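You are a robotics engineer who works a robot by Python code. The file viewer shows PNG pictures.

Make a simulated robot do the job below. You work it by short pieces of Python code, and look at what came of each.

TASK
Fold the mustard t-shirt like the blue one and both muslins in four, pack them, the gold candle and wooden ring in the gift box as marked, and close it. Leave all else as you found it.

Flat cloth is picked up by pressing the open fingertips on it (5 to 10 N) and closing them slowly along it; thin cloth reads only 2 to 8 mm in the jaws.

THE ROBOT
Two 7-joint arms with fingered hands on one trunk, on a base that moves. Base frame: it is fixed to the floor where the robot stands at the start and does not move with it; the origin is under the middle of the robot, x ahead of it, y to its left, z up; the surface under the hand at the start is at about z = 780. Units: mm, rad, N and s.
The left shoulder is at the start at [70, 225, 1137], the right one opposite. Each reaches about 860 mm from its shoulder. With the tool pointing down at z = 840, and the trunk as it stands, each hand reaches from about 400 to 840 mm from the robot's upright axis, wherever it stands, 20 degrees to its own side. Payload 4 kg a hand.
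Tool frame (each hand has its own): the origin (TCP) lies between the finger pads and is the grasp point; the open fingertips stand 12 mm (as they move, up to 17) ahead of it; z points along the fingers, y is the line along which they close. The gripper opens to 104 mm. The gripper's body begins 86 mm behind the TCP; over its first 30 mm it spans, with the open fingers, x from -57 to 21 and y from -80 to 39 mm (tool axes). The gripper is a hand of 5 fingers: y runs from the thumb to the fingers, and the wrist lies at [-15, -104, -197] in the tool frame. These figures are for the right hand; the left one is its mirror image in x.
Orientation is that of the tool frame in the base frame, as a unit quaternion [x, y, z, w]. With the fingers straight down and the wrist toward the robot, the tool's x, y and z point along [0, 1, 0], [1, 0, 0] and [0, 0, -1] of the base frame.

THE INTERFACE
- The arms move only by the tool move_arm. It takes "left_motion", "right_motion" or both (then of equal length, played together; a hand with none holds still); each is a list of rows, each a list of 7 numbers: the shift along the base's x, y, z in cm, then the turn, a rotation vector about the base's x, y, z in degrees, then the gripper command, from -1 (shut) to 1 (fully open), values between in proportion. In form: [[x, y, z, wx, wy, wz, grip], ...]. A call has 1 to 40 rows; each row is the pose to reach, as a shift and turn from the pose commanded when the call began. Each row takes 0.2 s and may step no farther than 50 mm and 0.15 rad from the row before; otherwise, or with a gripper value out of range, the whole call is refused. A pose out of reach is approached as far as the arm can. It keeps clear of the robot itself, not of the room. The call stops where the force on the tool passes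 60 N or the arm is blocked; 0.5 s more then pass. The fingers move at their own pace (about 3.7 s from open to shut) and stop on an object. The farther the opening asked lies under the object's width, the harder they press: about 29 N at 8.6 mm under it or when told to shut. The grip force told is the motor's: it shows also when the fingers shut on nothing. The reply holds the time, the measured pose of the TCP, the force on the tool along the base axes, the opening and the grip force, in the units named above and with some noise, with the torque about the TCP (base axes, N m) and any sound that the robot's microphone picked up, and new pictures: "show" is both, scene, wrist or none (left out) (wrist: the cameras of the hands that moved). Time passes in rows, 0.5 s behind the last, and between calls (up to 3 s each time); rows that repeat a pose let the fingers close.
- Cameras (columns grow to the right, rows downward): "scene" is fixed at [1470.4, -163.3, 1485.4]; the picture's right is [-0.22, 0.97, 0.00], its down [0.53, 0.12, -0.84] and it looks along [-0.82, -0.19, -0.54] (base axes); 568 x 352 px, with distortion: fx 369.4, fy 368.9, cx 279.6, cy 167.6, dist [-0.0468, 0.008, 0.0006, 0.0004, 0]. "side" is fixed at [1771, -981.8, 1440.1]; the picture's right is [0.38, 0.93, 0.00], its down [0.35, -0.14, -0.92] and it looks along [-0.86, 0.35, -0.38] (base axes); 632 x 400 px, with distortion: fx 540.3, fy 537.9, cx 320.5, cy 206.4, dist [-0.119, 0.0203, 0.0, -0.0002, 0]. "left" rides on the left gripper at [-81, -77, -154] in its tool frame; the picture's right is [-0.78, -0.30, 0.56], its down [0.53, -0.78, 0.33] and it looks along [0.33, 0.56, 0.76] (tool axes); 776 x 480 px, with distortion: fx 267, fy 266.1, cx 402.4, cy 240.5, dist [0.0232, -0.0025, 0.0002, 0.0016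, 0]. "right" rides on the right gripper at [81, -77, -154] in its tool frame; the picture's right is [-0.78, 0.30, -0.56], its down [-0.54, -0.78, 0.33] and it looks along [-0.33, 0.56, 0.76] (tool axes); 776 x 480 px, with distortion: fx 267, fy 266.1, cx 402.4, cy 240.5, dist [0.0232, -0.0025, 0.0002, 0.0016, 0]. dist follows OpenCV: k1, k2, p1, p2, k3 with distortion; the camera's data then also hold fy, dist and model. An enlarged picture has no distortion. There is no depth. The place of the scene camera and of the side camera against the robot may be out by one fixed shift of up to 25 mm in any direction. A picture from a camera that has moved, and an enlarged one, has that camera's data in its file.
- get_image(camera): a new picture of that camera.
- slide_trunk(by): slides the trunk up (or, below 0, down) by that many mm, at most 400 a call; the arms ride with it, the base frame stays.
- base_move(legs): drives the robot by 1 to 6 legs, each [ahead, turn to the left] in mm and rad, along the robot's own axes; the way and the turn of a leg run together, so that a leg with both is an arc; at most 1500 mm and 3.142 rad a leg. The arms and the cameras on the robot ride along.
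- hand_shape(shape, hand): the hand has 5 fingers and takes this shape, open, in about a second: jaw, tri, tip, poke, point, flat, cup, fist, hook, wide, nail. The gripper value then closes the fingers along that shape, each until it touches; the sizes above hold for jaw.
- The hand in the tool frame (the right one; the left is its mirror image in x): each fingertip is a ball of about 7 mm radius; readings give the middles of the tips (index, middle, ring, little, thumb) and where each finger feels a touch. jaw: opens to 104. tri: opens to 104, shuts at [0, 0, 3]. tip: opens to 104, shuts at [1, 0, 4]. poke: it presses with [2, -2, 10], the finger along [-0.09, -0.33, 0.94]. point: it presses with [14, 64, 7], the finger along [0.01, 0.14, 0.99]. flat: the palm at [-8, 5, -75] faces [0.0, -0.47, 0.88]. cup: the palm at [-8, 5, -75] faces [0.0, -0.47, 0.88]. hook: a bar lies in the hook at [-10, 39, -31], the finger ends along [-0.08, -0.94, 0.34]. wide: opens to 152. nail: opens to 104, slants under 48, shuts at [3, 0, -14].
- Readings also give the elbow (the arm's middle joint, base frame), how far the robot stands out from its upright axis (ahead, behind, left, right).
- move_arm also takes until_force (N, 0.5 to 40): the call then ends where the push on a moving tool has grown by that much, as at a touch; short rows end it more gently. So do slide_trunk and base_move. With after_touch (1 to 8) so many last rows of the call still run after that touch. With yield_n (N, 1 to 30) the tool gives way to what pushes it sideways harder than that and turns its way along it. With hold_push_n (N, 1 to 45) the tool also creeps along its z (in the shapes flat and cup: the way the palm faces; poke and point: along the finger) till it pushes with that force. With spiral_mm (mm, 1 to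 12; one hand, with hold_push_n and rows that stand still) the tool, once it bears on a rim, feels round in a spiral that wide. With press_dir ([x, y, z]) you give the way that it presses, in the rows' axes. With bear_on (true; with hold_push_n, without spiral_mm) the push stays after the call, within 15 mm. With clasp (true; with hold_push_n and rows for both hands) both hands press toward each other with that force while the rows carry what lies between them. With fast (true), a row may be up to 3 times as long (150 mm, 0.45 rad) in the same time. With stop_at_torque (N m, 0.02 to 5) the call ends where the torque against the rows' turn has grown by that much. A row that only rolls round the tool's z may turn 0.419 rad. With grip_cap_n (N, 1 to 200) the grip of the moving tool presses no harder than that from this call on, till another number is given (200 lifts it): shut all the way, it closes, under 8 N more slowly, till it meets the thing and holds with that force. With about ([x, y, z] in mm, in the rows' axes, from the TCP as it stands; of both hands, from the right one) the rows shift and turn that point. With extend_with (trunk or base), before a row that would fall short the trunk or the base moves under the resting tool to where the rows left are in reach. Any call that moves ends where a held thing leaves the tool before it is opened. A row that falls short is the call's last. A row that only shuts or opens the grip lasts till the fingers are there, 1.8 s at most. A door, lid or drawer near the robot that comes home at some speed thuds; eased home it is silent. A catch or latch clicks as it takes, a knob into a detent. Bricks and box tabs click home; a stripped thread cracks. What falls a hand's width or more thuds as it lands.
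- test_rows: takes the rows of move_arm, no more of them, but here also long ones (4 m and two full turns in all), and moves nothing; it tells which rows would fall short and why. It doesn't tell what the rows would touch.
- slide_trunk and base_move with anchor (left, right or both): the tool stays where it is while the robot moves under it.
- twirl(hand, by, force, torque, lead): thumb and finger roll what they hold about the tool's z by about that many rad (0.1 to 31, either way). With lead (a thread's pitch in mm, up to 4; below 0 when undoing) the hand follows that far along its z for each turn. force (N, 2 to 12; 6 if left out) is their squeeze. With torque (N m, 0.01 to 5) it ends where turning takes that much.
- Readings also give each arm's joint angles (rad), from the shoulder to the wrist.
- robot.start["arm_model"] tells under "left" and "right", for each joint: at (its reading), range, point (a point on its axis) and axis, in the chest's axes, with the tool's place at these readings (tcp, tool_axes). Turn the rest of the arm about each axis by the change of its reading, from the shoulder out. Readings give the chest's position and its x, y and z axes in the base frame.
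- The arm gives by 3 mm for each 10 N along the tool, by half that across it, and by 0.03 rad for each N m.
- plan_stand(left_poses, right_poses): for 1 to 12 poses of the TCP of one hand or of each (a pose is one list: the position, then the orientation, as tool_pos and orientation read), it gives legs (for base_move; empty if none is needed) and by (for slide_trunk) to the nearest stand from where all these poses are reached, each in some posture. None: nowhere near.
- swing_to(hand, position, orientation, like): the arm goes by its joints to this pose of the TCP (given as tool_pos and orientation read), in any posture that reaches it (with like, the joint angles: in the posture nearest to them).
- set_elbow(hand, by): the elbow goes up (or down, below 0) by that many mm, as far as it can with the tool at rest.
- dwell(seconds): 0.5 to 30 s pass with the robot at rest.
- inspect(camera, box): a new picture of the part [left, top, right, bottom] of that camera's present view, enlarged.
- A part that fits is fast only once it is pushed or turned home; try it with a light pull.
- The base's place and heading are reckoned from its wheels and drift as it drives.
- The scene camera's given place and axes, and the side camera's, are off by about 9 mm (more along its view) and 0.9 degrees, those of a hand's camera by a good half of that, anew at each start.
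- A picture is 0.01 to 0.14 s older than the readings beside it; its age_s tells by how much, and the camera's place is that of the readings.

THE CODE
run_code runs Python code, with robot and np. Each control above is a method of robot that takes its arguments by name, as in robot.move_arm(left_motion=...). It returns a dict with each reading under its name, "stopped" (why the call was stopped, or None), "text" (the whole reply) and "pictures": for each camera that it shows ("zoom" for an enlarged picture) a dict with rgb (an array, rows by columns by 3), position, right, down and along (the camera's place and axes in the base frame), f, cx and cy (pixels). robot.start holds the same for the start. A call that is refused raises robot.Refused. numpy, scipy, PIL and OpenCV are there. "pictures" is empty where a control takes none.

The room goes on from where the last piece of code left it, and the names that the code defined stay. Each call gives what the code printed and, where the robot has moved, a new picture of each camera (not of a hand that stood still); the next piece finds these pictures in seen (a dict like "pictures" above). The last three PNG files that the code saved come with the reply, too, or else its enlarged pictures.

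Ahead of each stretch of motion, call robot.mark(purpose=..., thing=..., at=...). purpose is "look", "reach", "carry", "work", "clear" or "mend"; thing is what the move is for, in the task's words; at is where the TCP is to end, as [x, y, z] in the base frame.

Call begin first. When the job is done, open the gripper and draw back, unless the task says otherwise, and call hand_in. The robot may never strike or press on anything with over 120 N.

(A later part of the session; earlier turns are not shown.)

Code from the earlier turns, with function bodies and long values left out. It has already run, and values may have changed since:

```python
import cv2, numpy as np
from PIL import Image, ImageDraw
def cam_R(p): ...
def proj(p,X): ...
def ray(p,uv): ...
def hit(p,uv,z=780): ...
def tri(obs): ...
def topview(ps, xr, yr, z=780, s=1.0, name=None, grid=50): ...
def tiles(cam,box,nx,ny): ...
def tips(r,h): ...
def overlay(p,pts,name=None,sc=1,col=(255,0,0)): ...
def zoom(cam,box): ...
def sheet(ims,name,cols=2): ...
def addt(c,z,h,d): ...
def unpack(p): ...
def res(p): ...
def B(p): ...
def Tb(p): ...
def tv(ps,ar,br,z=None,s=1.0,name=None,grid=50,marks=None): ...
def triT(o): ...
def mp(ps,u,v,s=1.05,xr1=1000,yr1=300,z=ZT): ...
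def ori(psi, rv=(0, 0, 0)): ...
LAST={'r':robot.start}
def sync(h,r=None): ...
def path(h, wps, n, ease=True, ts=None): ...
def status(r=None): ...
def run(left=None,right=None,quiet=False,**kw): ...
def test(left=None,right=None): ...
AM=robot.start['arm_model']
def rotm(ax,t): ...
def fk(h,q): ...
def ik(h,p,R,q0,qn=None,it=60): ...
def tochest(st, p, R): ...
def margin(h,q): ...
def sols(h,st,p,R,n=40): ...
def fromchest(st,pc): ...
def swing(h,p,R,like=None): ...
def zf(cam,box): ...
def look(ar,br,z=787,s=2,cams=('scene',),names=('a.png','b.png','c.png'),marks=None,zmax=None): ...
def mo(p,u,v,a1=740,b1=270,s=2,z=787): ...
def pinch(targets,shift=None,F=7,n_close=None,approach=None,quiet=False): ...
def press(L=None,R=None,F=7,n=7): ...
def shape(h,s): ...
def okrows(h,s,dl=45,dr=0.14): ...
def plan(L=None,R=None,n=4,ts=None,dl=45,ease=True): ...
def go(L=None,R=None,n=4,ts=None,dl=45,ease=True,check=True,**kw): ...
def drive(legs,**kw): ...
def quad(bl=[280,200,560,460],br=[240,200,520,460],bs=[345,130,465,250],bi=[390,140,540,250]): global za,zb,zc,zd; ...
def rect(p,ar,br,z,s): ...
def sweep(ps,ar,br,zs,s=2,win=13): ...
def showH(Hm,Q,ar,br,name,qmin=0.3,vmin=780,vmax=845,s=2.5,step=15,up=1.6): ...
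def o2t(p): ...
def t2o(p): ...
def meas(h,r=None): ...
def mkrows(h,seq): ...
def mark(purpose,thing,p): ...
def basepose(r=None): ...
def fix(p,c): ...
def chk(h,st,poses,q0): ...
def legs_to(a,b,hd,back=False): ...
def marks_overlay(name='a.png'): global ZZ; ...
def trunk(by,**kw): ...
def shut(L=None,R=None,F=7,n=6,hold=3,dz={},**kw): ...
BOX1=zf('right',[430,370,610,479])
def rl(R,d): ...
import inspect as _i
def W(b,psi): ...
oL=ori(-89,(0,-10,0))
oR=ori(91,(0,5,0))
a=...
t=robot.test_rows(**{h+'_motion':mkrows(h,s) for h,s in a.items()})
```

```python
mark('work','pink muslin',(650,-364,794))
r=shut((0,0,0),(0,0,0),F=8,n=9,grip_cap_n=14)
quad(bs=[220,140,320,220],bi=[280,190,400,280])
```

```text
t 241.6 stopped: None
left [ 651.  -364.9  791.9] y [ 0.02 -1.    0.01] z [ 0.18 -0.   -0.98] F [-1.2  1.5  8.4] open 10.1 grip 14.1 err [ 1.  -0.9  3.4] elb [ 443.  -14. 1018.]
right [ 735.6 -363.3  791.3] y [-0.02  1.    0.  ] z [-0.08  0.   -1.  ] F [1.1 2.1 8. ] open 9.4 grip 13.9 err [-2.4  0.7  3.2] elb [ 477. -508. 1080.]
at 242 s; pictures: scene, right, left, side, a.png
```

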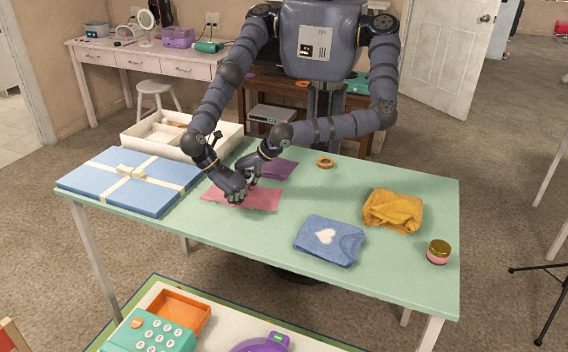

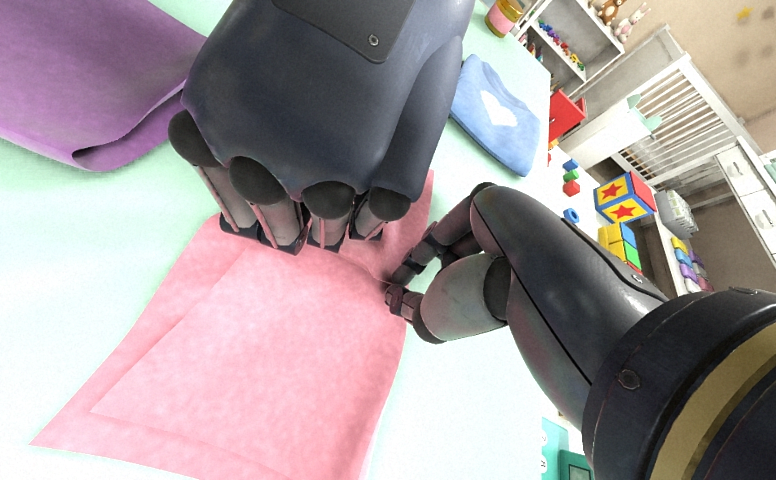

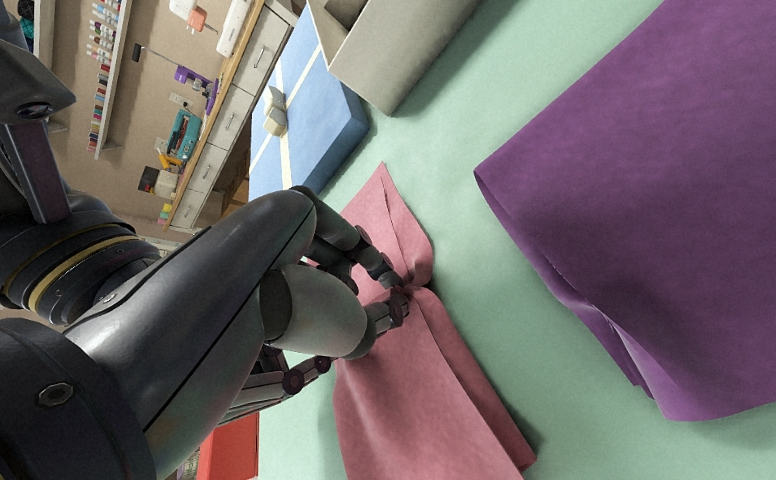

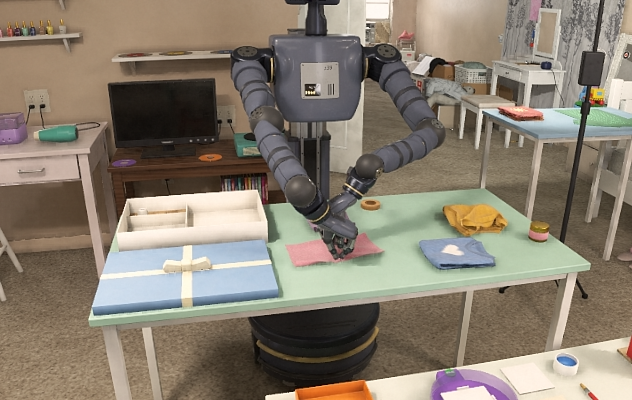

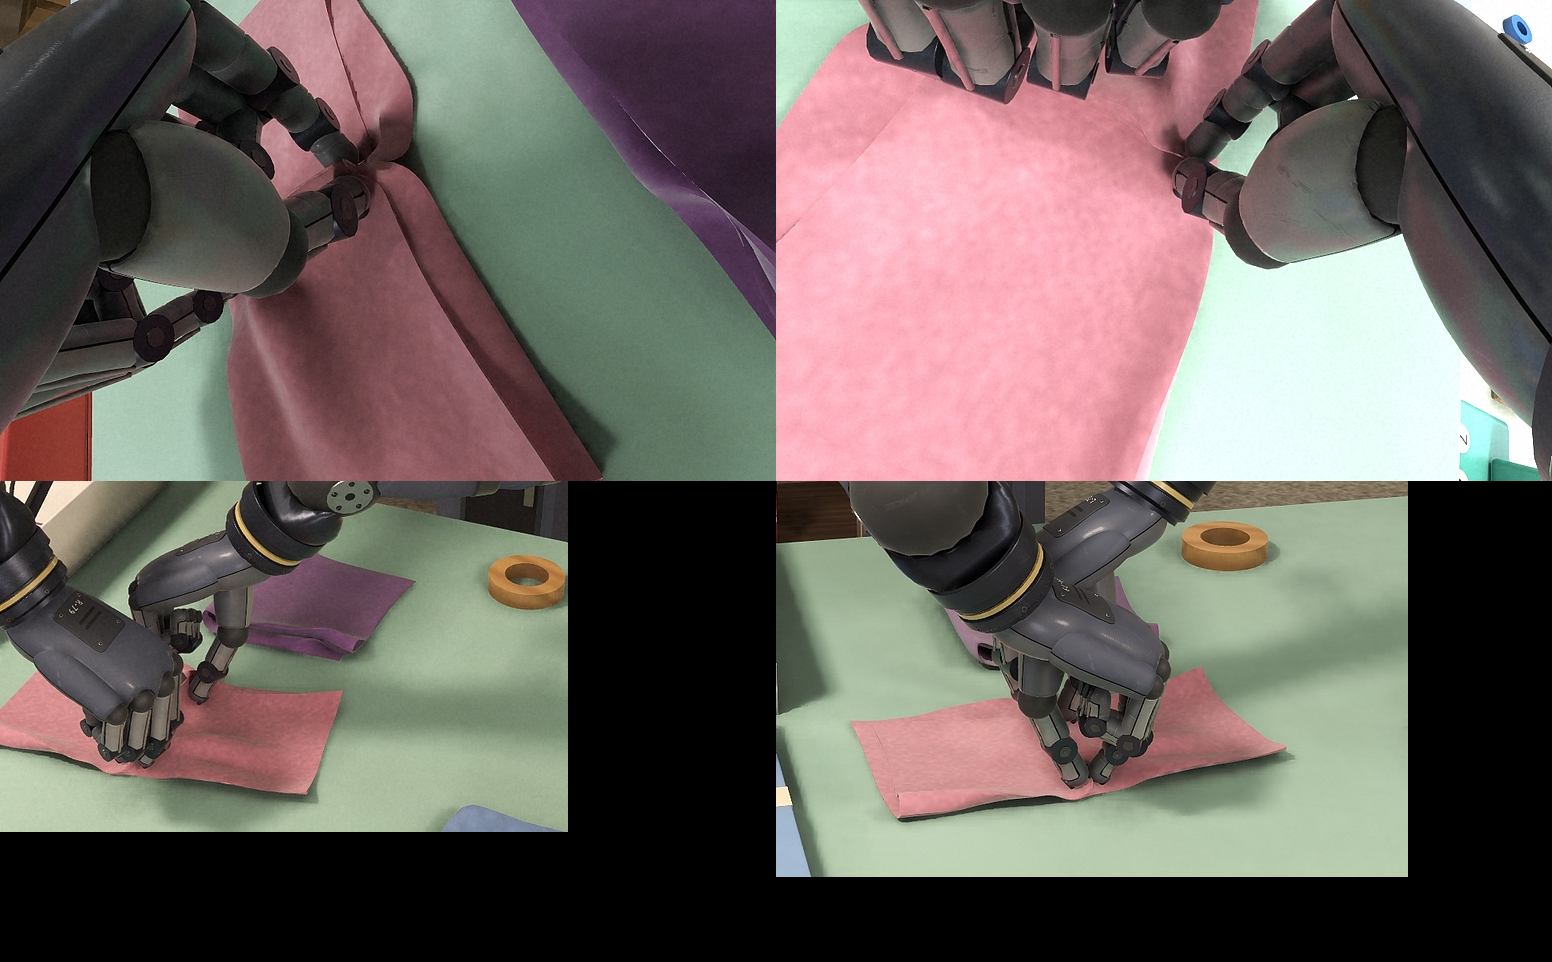

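```python
mark('work','pink muslin',(650,-245,934))
def W(a_,o): return [((a_,-363,830),o,None),((a_,-345,900),o,None),((a_,-300,932),rl(o,6),None),((a_,-246,934),rl(o,15),None)]
r=go(W(650,oL),W(737.5,oR),n=14,ts=[1.5,3.5,5,6.5])
quad(bl=[300,100,700,460],br=[100,200,520,479],bs=[220,120,340,220],bi=[280,170,420,280])
```

```text
t 244.9 stopped: None
left [ 651.8 -245.4  932.5] y [ 0.02 -0.96 -0.26] z [ 0.18  0.26 -0.95] F [-0.5 -0.7 -1. ] open 7.2 grip 6.3 err [ 1.8  0.6 -1.5] elb [ 459.   59. 1106.]
right [ 735.4 -246.2  932.8] y [-0.02  0.97  0.26] z [-0.09  0.26 -0.96] F [-0.2  0.6  1.3] open 9.0 grip 13.6 err [-2.1 -0.2 -1.2] elb [ 481. -510. 1090.]
at 245 s; pictures: scene, right, left, side, a.png
```

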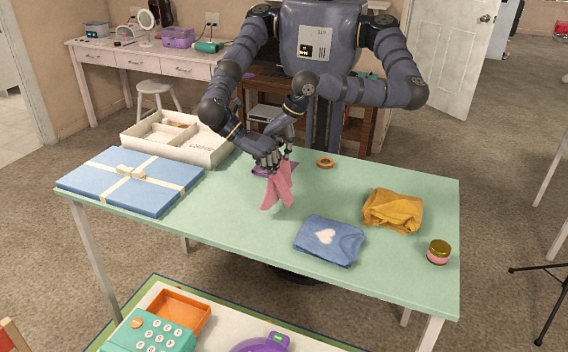

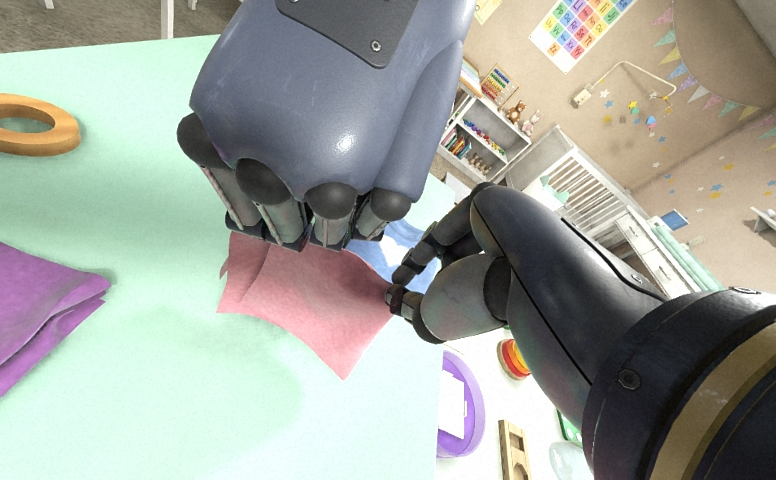

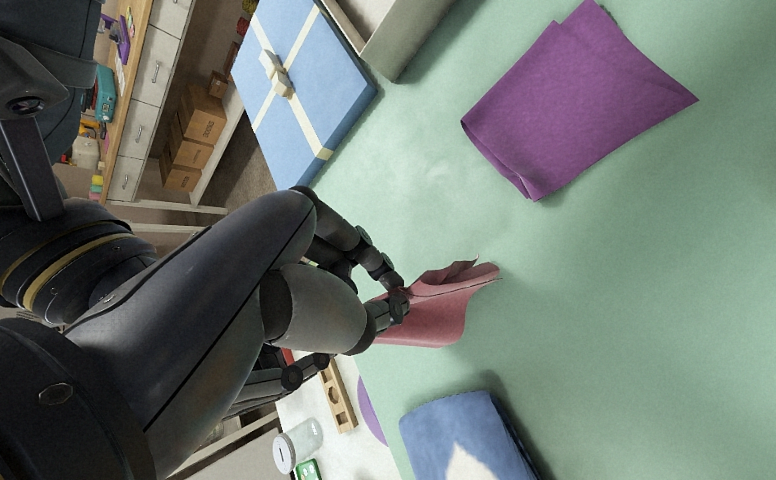

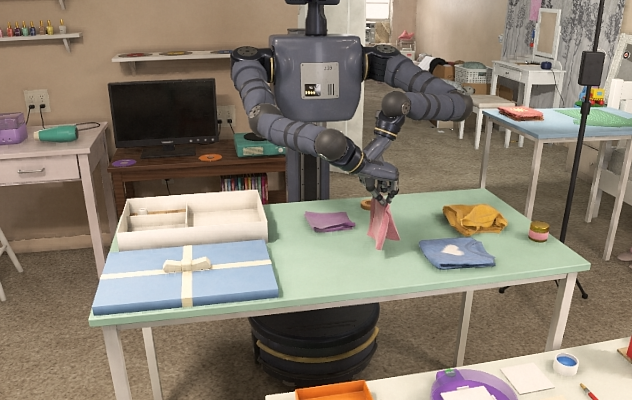

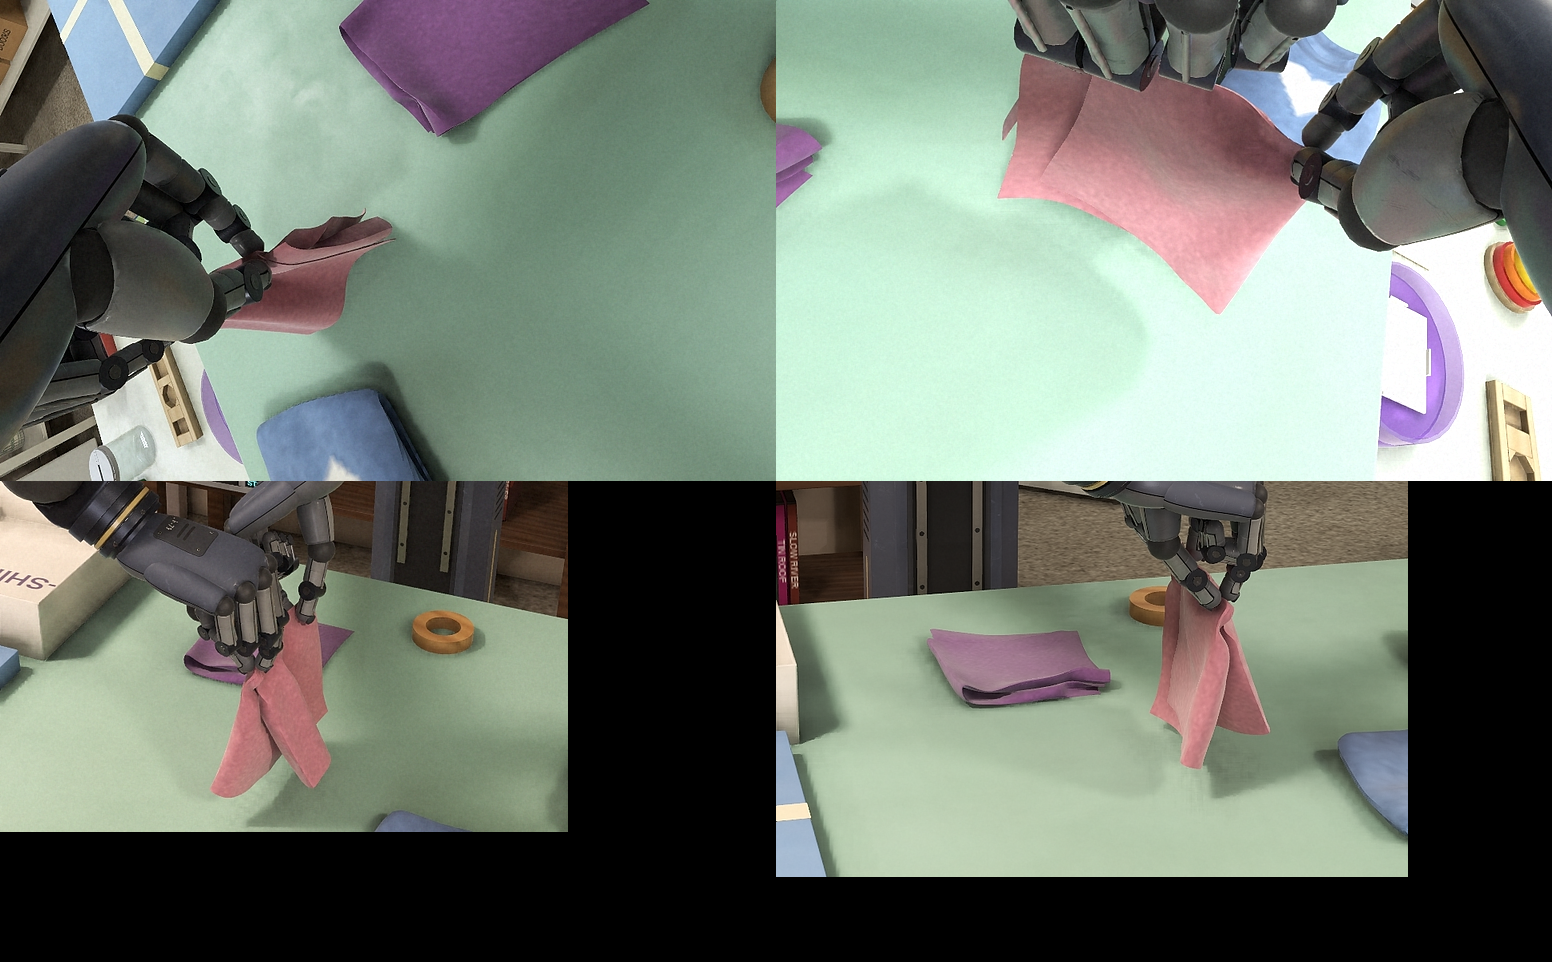

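```python
quad(bl=[360,230,520,360],br=[200,200,420,390],bs=[245,150,315,220],bi=[350,185,420,260])
print(robot.get_image(camera='left').keys())
```

```text
dict_keys(['stopped', 'text', 'taken', 'pictures'])
at 246 s; pictures: a.png
```

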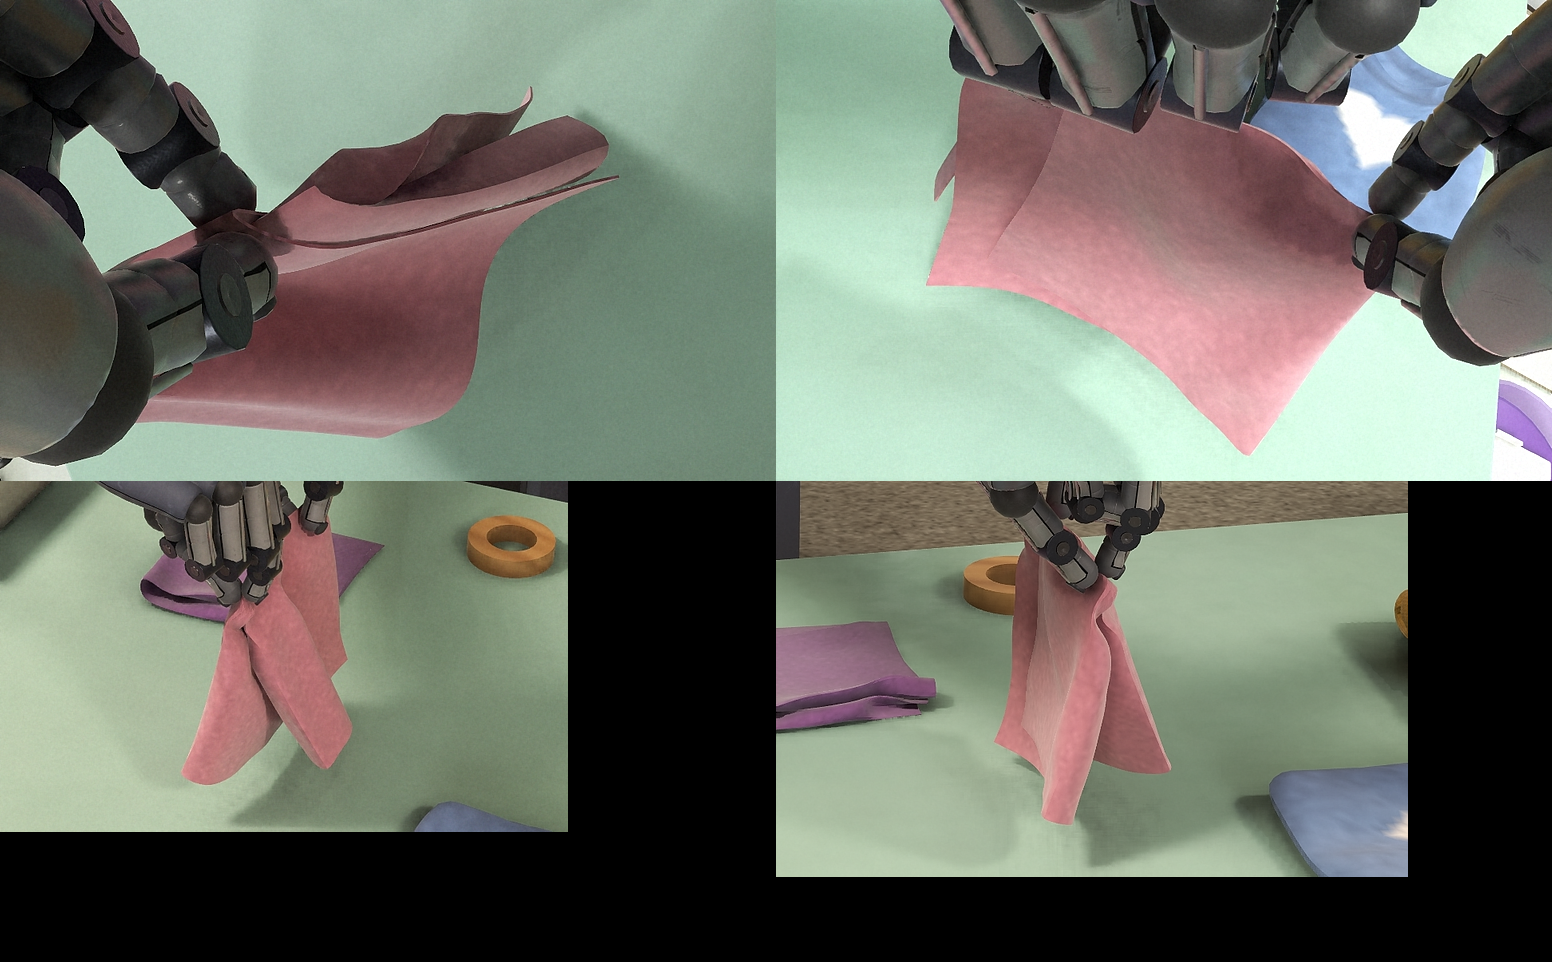

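```python
mark('work','pink muslin',(650,-392,805))
def W(a_,o,k): return [((a_,-252,918),rl(o,18),None),((a_,-273,898),rl(o,21),None),((a_,-319,862),rl(o,24),None),((a_,-392,805),rl(o,k),None)]
r=go(W(650,oL,26),W(738,oR,26),n=16,ts=[1,2,3.4,5.4])
quad(bl=[330,150,776,479],br=[100,200,520,479],bs=[220,140,320,220],bi=[280,190,400,280])
```

```text
right hand would fall short: row 13, 14, 15, 16 (row 13: the arm is stretched; short by 16.0 mm and 0.0 rad; the last pose is in reach with the trunk moved by -50.0 mm; with extend_with the robot looks for a place from which the rows are in reach)
left fingertips at the last pose, as now bent (base frame): [[575.0, -501.0, 797.0], [570.0, -519.0, 858.0], [585.0, -523.0, 867.0], [596.0, -527.0, 874.0], [579.0, -489.0, 805.0]]
right fingertips at the last pose, as now bent (base frame): [[659.0, -503.0, 805.0], [668.0, -538.0, 855.0], [685.0, -546.0, 859.0], [697.0, -550.0, 862.0], [658.0, -516.0, 800.0]]
Traceback (most recent call last):
  File "code91", line 4, in <module>
    r=go(W(650,oL,26),W(738,oR,26),n=16,ts=[1,2,3.4,5.4])
  File "code42", line 18, in go
    if 'every row is in reach' not in t['text']: print(t['text']); raise RuntimeError('reach')
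                                                                   ^^^^^^^^^^^^^^^^^^^^^^^^^^^
RuntimeError: reach
at 246 s; pictures: scene, side
```

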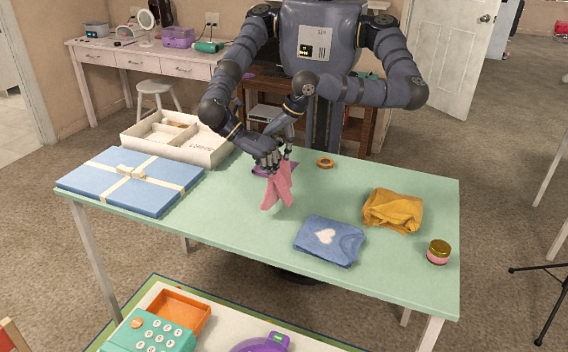

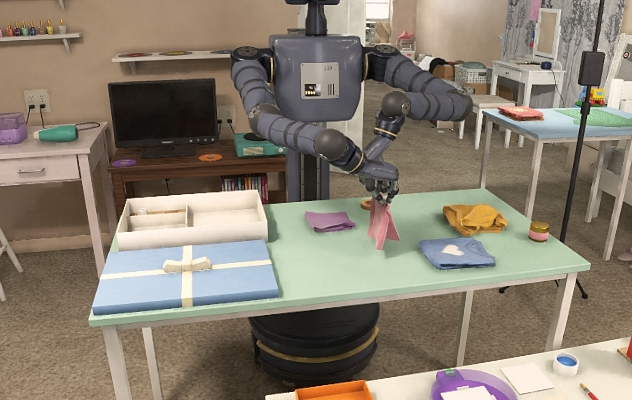

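```python
mark('work','pink muslin',(650,-392,805))
r=trunk(-60,anchor='both');status()
r=go(W(648,oL,26),W(736,oR,24),n=16,ts=[1,2,3.4,5.4])
quad(bl=[330,150,776,479],br=[100,200,520,479],bs=[220,140,320,220],bi=[280,190,400,280])
```

```text
t 247.7 stopped: None
left [ 651.9 -245.7  933.8] y [ 0.02 -0.96 -0.26] z [ 0.18  0.26 -0.95] F [-0.4  0.  -0.3] open 7.2 grip 6.3 err [ 1.9  0.3 -0.2] elb [ 467.   57. 1076.]
right [ 735.7 -246.4  933.9] y [-0.02  0.97  0.26] z [-0.09  0.26 -0.96] F [ 0.4 -0.   0. ] open 9.0 grip 13.7 err [-1.8 -0.4 -0.1] elb [ 489. -523. 1054.]
t 251.4 stopped: None
left [ 649.5 -392.4  803.5] y [ 0.02 -0.9  -0.44] z [ 0.18  0.43 -0.88] F [-0.6  0.8 -0.6] open 7.4 grip 6.6 err [ 1.5 -0.4 -1.5] elb [ 486. -108. 1033.]
right [ 734.3 -392.5  803.6] y [-0.02  0.91  0.41] z [-0.09  0.41 -0.91] F [0.4 1.3 0.9] open 8.8 grip 14.1 err [-1.7 -0.5 -1.4] elb [ 463. -583.  996.]
at 251 s; pictures: scene, right, left, side, a.png
```

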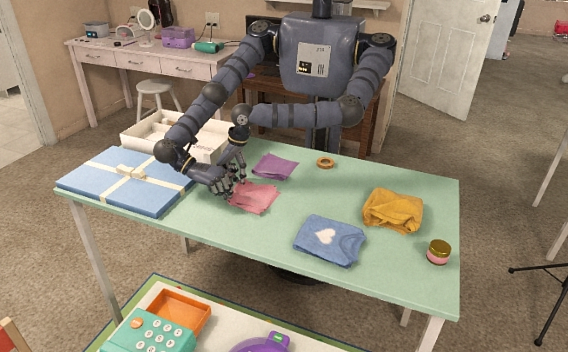

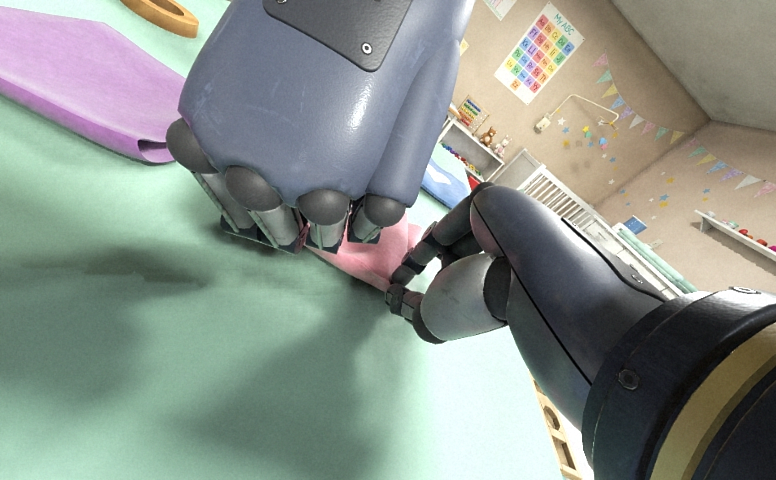

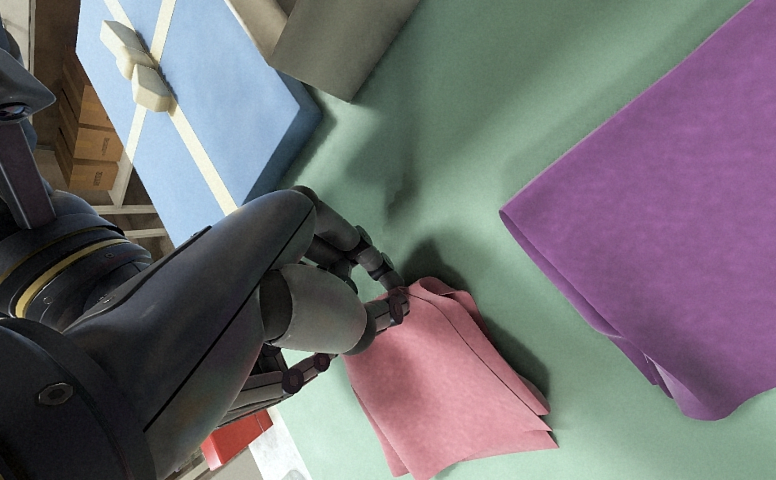

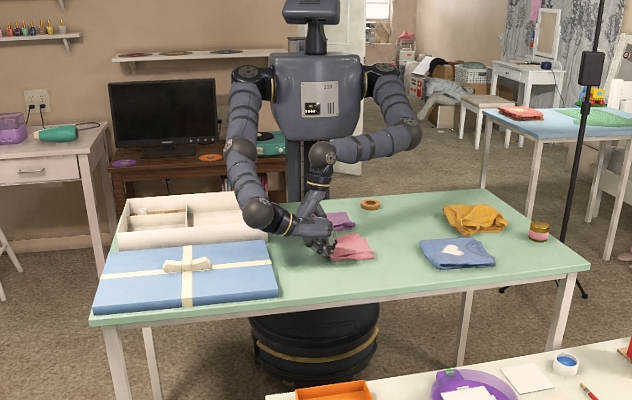

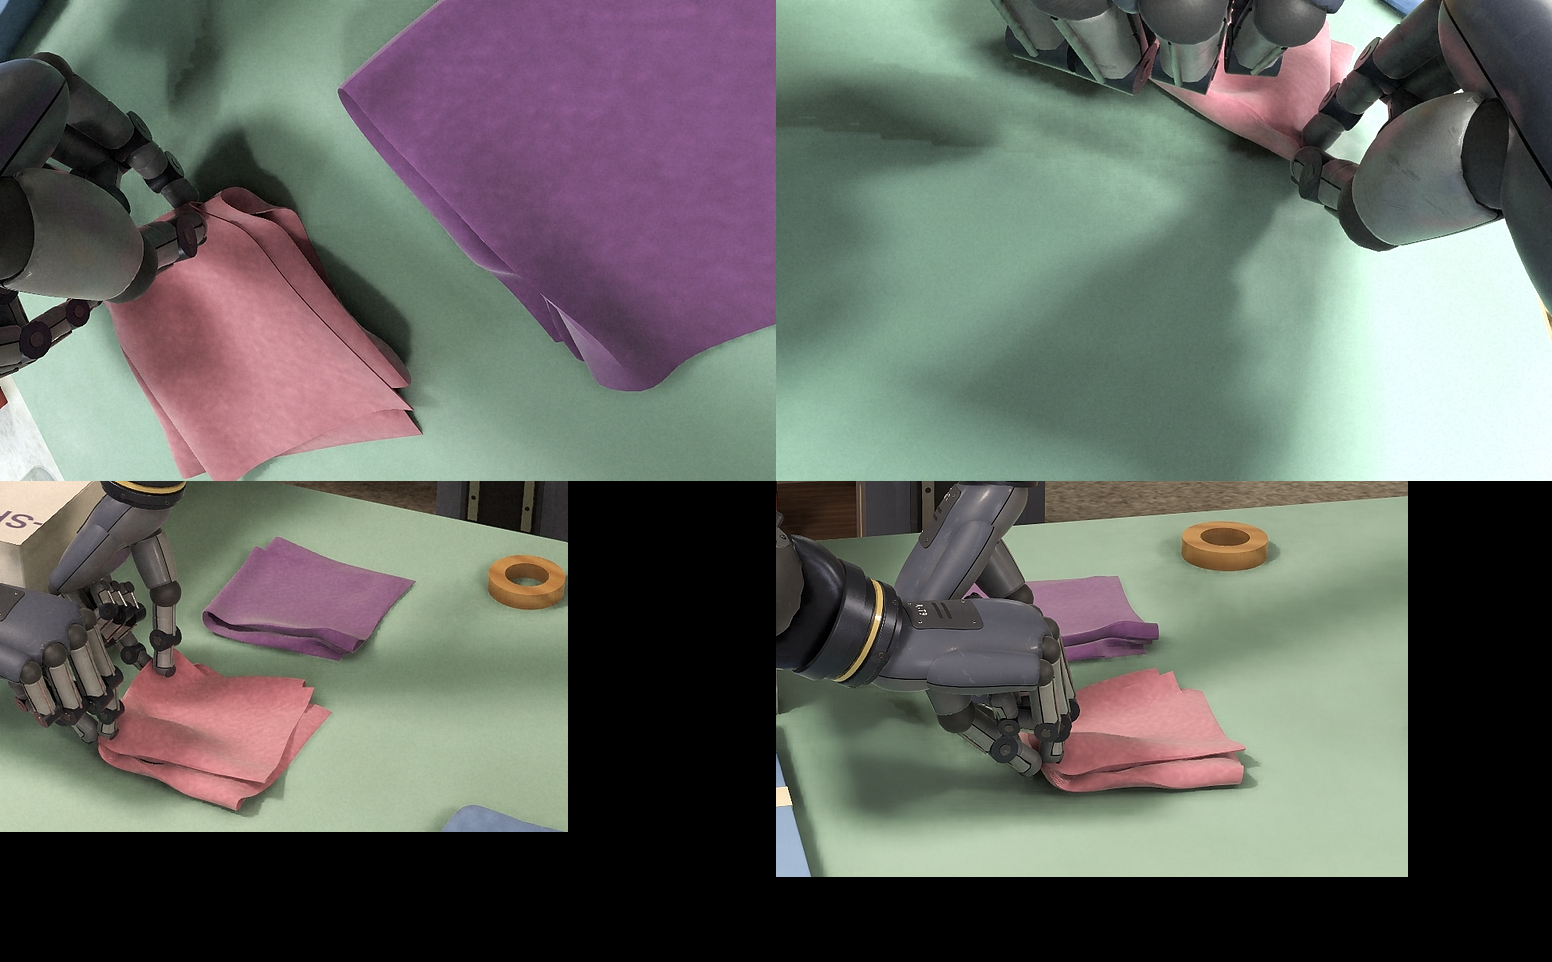

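```python
mark('clear','pink muslin',(690,-410,860))
def W(a_,o,k): return [((a_,-396,804),rl(o,k),22),((a_,-398,805),rl(o,k),24),((a_,-410,836),rl(o,k-6),26)]
r=go(W(648,oL,26),W(736,oR,24),n=7,ts=[2.5,4,7],quiet=True,ease=False)
a=plan([((630,-370,890),rl(oL,8),28),((590,-200,910),ori(-75),34),((560,-60,900),ori(-70),40)],[((735,-425,865),rl(oR,10),30),((715,-425,870),ori(90),34),((690,-410,862),ori(90),36)],n=12,ts=[1,2.2,3.2])
t=robot.test_rows(**{h+'_motion':mkrows(h,s) for h,s in a.items()});print(t['text'])
if 'every row is in reach' in t['text']:
    r=run(**a)
    o=look((380,800),(-460,-220),z=790,s=2.5,cams=('right','scene'),names=('a.png','b.png'))
```

```text
every row is in reach
left fingertips at the last pose, as now bent (base frame): [[547.0, -173.0, 895.0], [551.0, -148.0, 946.0], [567.0, -142.0, 954.0], [577.0, -139.0, 961.0], [540.0, -132.0, 896.0]]
right fingertips at the last pose, as now bent (base frame): [[613.0, -500.0, 857.0], [618.0, -525.0, 908.0], [633.0, -530.0, 916.0], [644.0, -533.0, 923.0], [606.0, -540.0, 858.0]]
t 256.9 stopped: None
left [561.4 -59.7 898.5] y [ 0.34 -0.94 -0.  ] z [ 0.01  0.   -1.  ] F [-0.3  0.  -0.7] open 39.7 grip 0.1 err [ 1.4  0.3 -1.5] elb [ 286.  222. 1068.]
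right [ 687.5 -410.3  860.9] y [-0.  1. -0.] z [ 0. -0. -1.] F [ 1.1 -0.7  1.4] open 37.0 grip 0.1 err [-2.5 -0.3 -1.1] elb [ 436. -661.  993.]
at 257 s; pictures: scene, right, left, side, a.png, b.png
```

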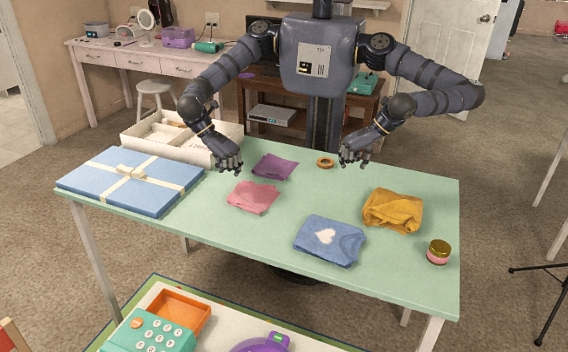

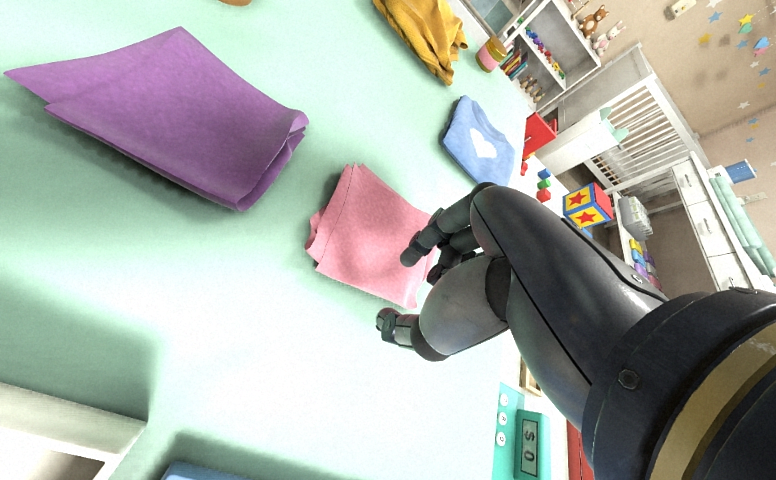

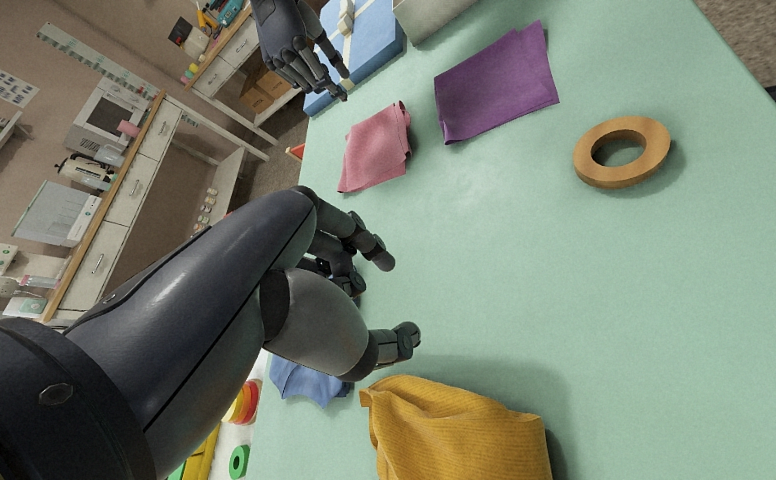

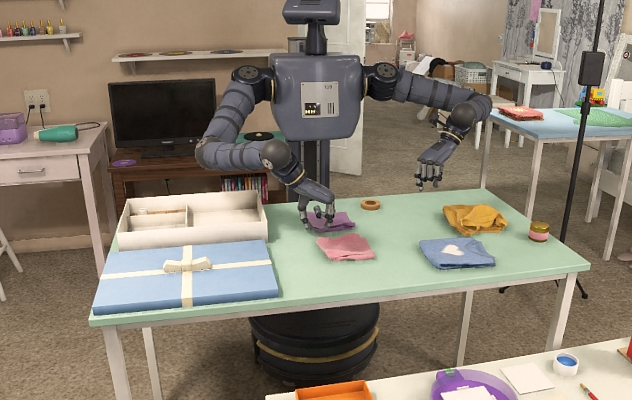

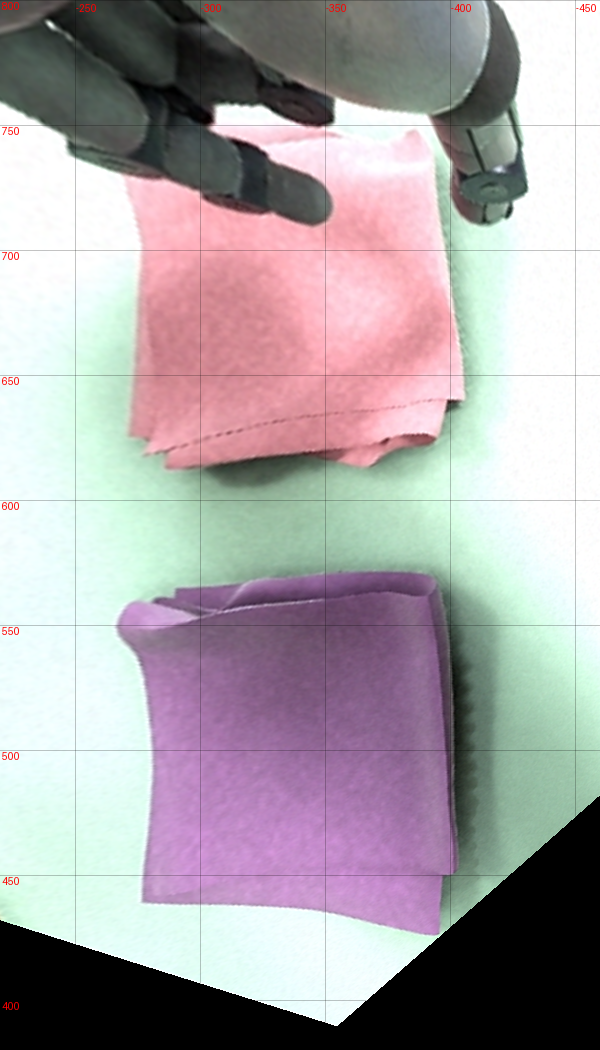

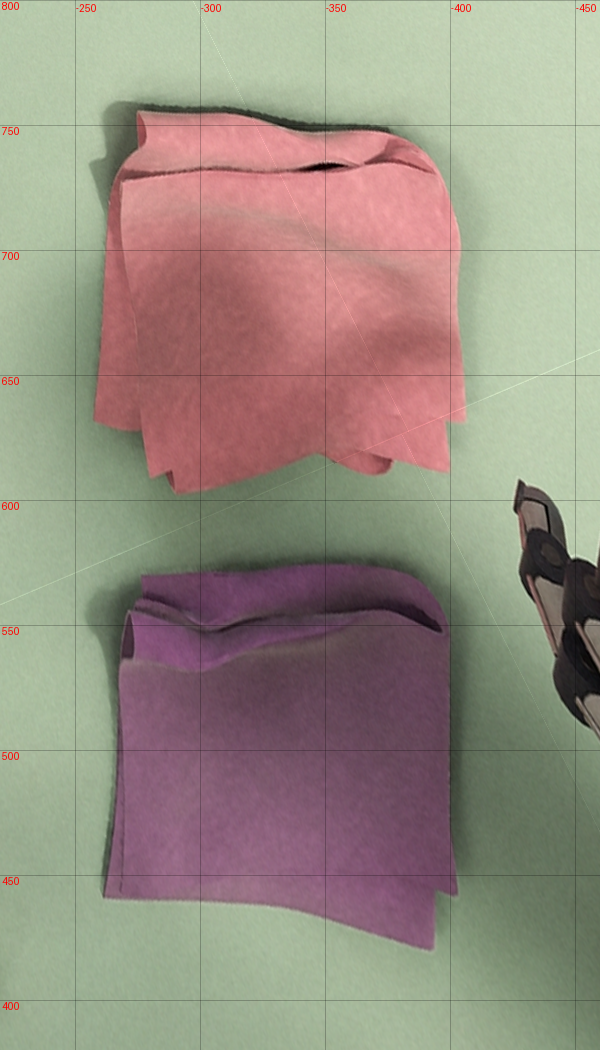

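```python
quad(bl=[320,80,480,210],br=[280,140,460,330],bs=[220,170,290,220],bi=[305,220,385,270])
o=look((340,620),(-930,-510),z=822,s=2.5,cams=('scene','side'),names=('b.png','c.png'))
print(np.round(basepose(),1))
print(LAST['r']['right_joint angles'],LAST['r']['left_joint angles'])
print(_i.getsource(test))
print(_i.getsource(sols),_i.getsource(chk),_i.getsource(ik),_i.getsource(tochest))
```

```text
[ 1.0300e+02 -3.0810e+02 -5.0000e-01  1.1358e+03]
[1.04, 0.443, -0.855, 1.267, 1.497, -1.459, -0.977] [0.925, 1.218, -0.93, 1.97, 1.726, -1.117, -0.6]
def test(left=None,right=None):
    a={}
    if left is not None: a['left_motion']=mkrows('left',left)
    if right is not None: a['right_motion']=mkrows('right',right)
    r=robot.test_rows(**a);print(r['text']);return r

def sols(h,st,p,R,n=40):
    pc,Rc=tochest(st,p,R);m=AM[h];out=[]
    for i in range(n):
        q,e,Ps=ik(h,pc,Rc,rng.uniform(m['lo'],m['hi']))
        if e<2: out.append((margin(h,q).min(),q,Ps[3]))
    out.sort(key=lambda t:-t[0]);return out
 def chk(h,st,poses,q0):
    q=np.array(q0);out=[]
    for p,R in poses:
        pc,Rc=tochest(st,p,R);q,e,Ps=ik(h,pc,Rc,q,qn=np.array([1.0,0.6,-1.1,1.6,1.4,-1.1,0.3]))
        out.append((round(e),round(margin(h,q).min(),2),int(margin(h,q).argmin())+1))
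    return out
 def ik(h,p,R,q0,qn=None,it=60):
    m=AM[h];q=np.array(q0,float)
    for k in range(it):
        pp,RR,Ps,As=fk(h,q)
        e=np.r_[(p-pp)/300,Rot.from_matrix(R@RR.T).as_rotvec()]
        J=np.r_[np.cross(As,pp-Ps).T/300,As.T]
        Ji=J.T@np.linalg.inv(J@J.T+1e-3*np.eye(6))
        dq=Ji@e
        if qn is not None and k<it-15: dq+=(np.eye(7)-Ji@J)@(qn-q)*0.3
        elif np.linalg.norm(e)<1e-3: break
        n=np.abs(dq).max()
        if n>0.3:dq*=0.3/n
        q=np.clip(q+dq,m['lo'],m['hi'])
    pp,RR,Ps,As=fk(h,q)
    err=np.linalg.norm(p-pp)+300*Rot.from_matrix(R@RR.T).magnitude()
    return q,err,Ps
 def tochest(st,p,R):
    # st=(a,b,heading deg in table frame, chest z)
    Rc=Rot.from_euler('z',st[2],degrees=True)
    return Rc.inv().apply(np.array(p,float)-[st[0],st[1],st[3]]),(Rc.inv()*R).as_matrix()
at 257 s; pictures: a.png, b.png, c.png
```

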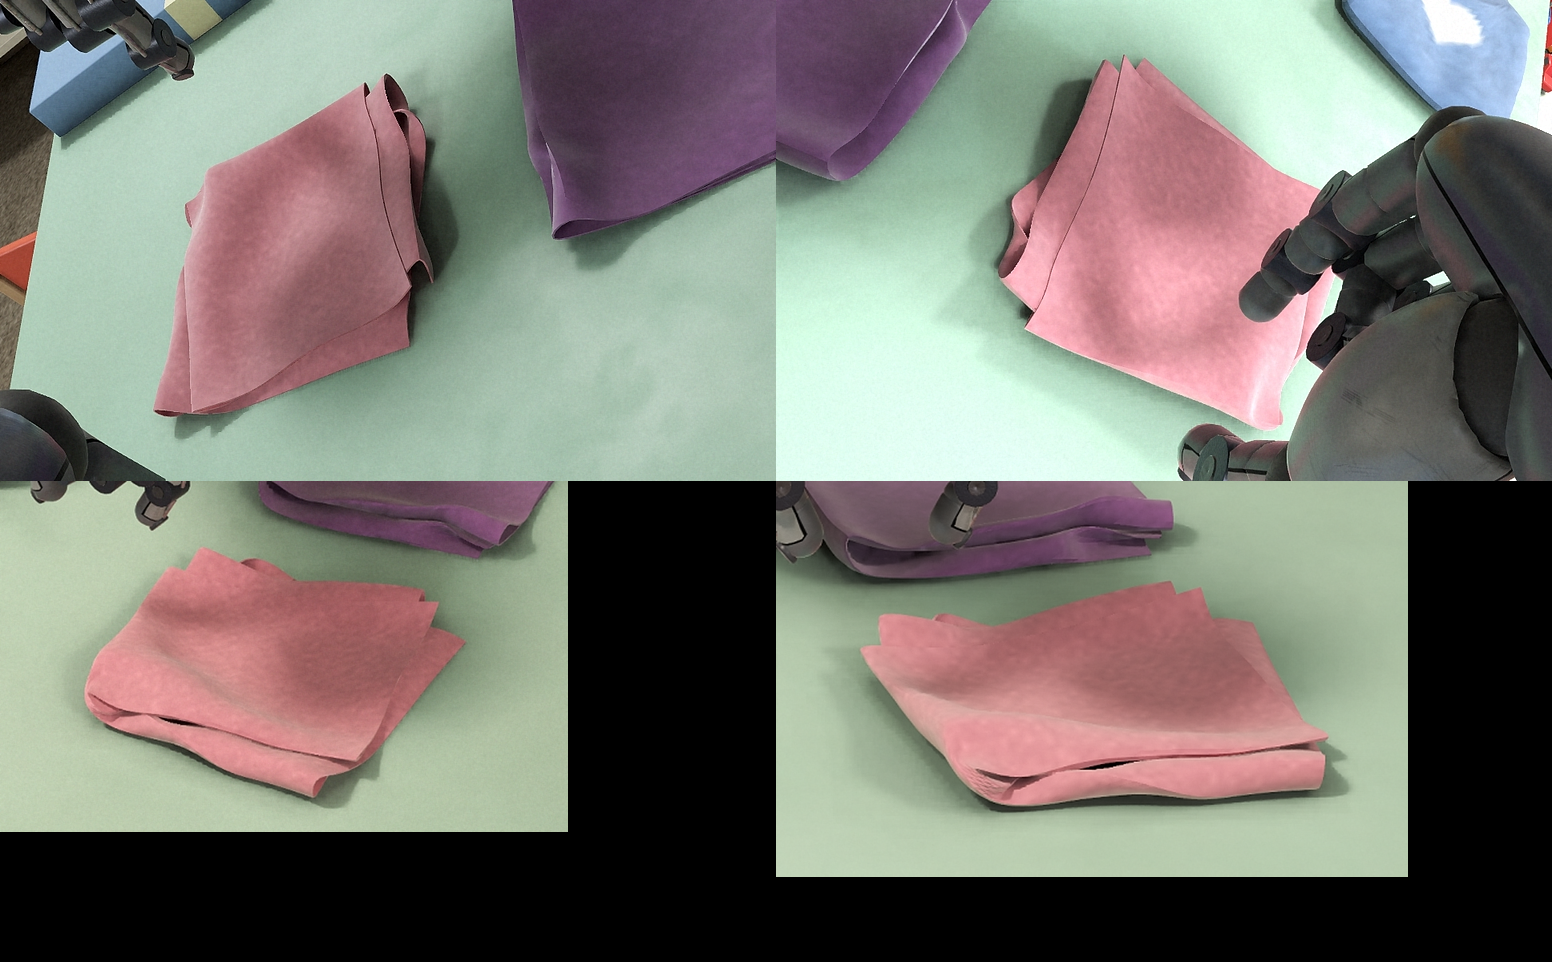

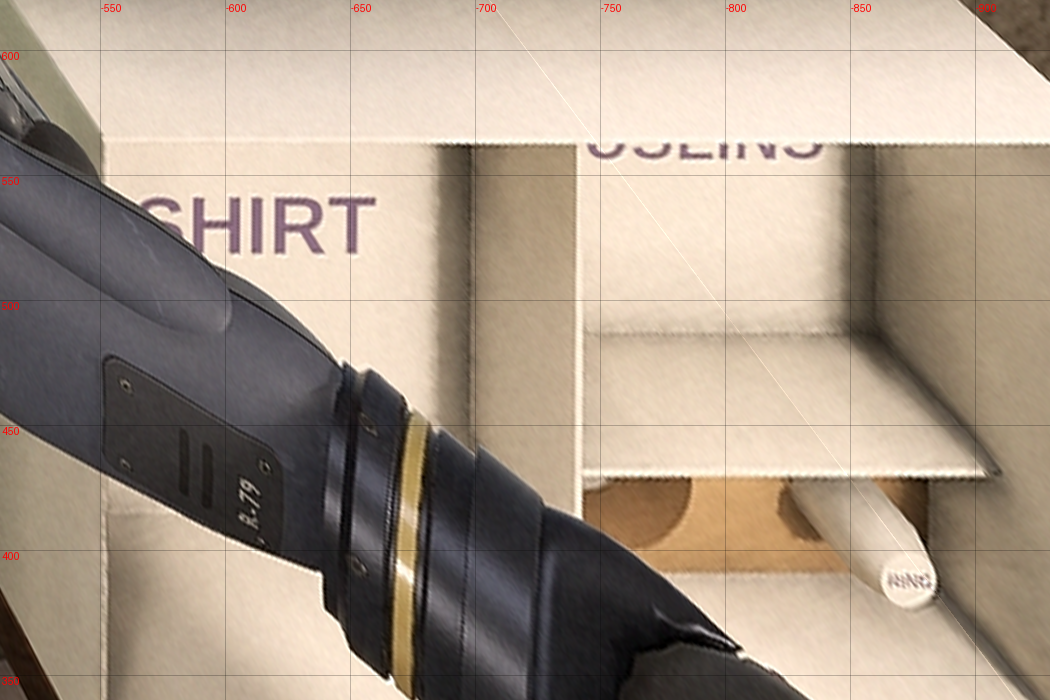

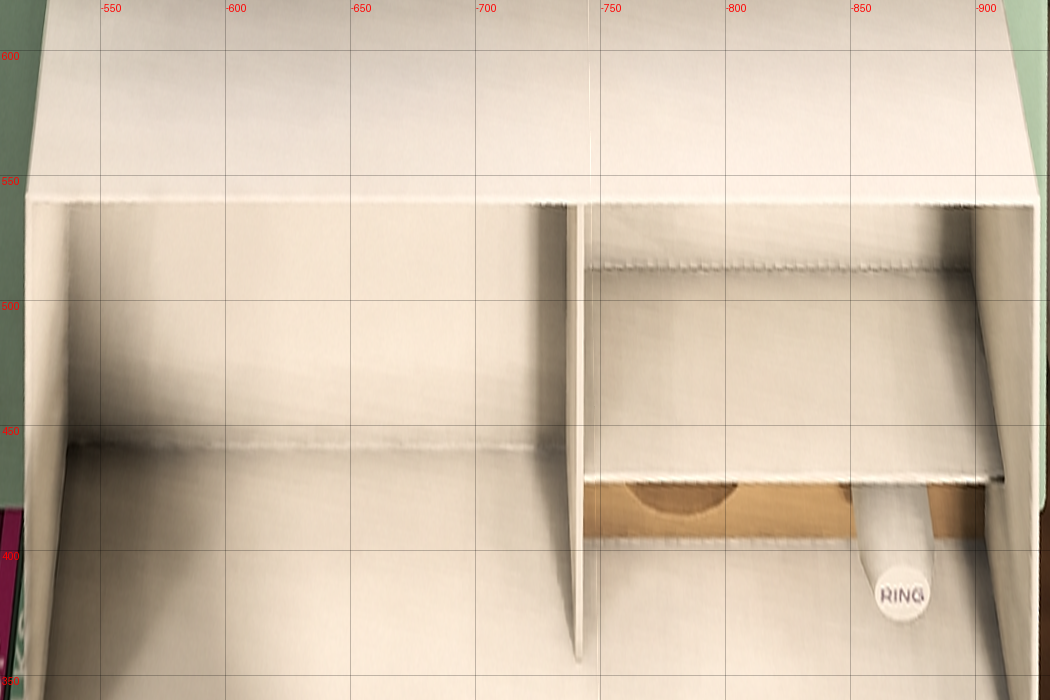

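```python
st=basepose()
q0=LAST['r']['right_joint angles']
poses=[((686,-385,795),ori(93)),((670,-400,940),ori(90)),((640,-480,1005),ori(70)),((590,-700,1005),ori(25)),((550,-825,1005),ori(0)),((580,-827,935),ori(0)),((530,-827,875),ori(0,(0,-10,0))),((462,-827,818),ori(0,(0,-12,0)))]
print(chk('right',st,poses,q0))
print(AM['right']['lo'],AM['right']['hi'])
test(right=[(np.array(p,float),R,30) for p,R in poses])
Image.fromarray(BOX1['rgb']).save('a.png')
```

```text
[(0, np.float64(0.72), 6), (0, np.float64(0.56), 6), (0, np.float64(0.58), 6), (0, np.float64(0.61), 4), (0, np.float64(0.66), 4), (0, np.float64(0.73), 4), (0, np.float64(0.55), 4), (0, np.float64(0.48), 4)]
[-1.15192 -0.40143 -2.56563  0.03491 -2.86234 -2.00713 -3.00197] [2.96706 2.56563 2.56563 2.51327 2.86234 2.00713 3.00197]
every row is in reach
right fingertips at the last pose, as now bent (base frame): [[340.0, -897.0, 818.0], [301.0, -899.0, 862.0], [293.0, -914.0, 869.0], [289.0, -924.0, 876.0], [292.0, -889.0, 809.0]]
at 257 s; pictures: scene, side, a.png
```

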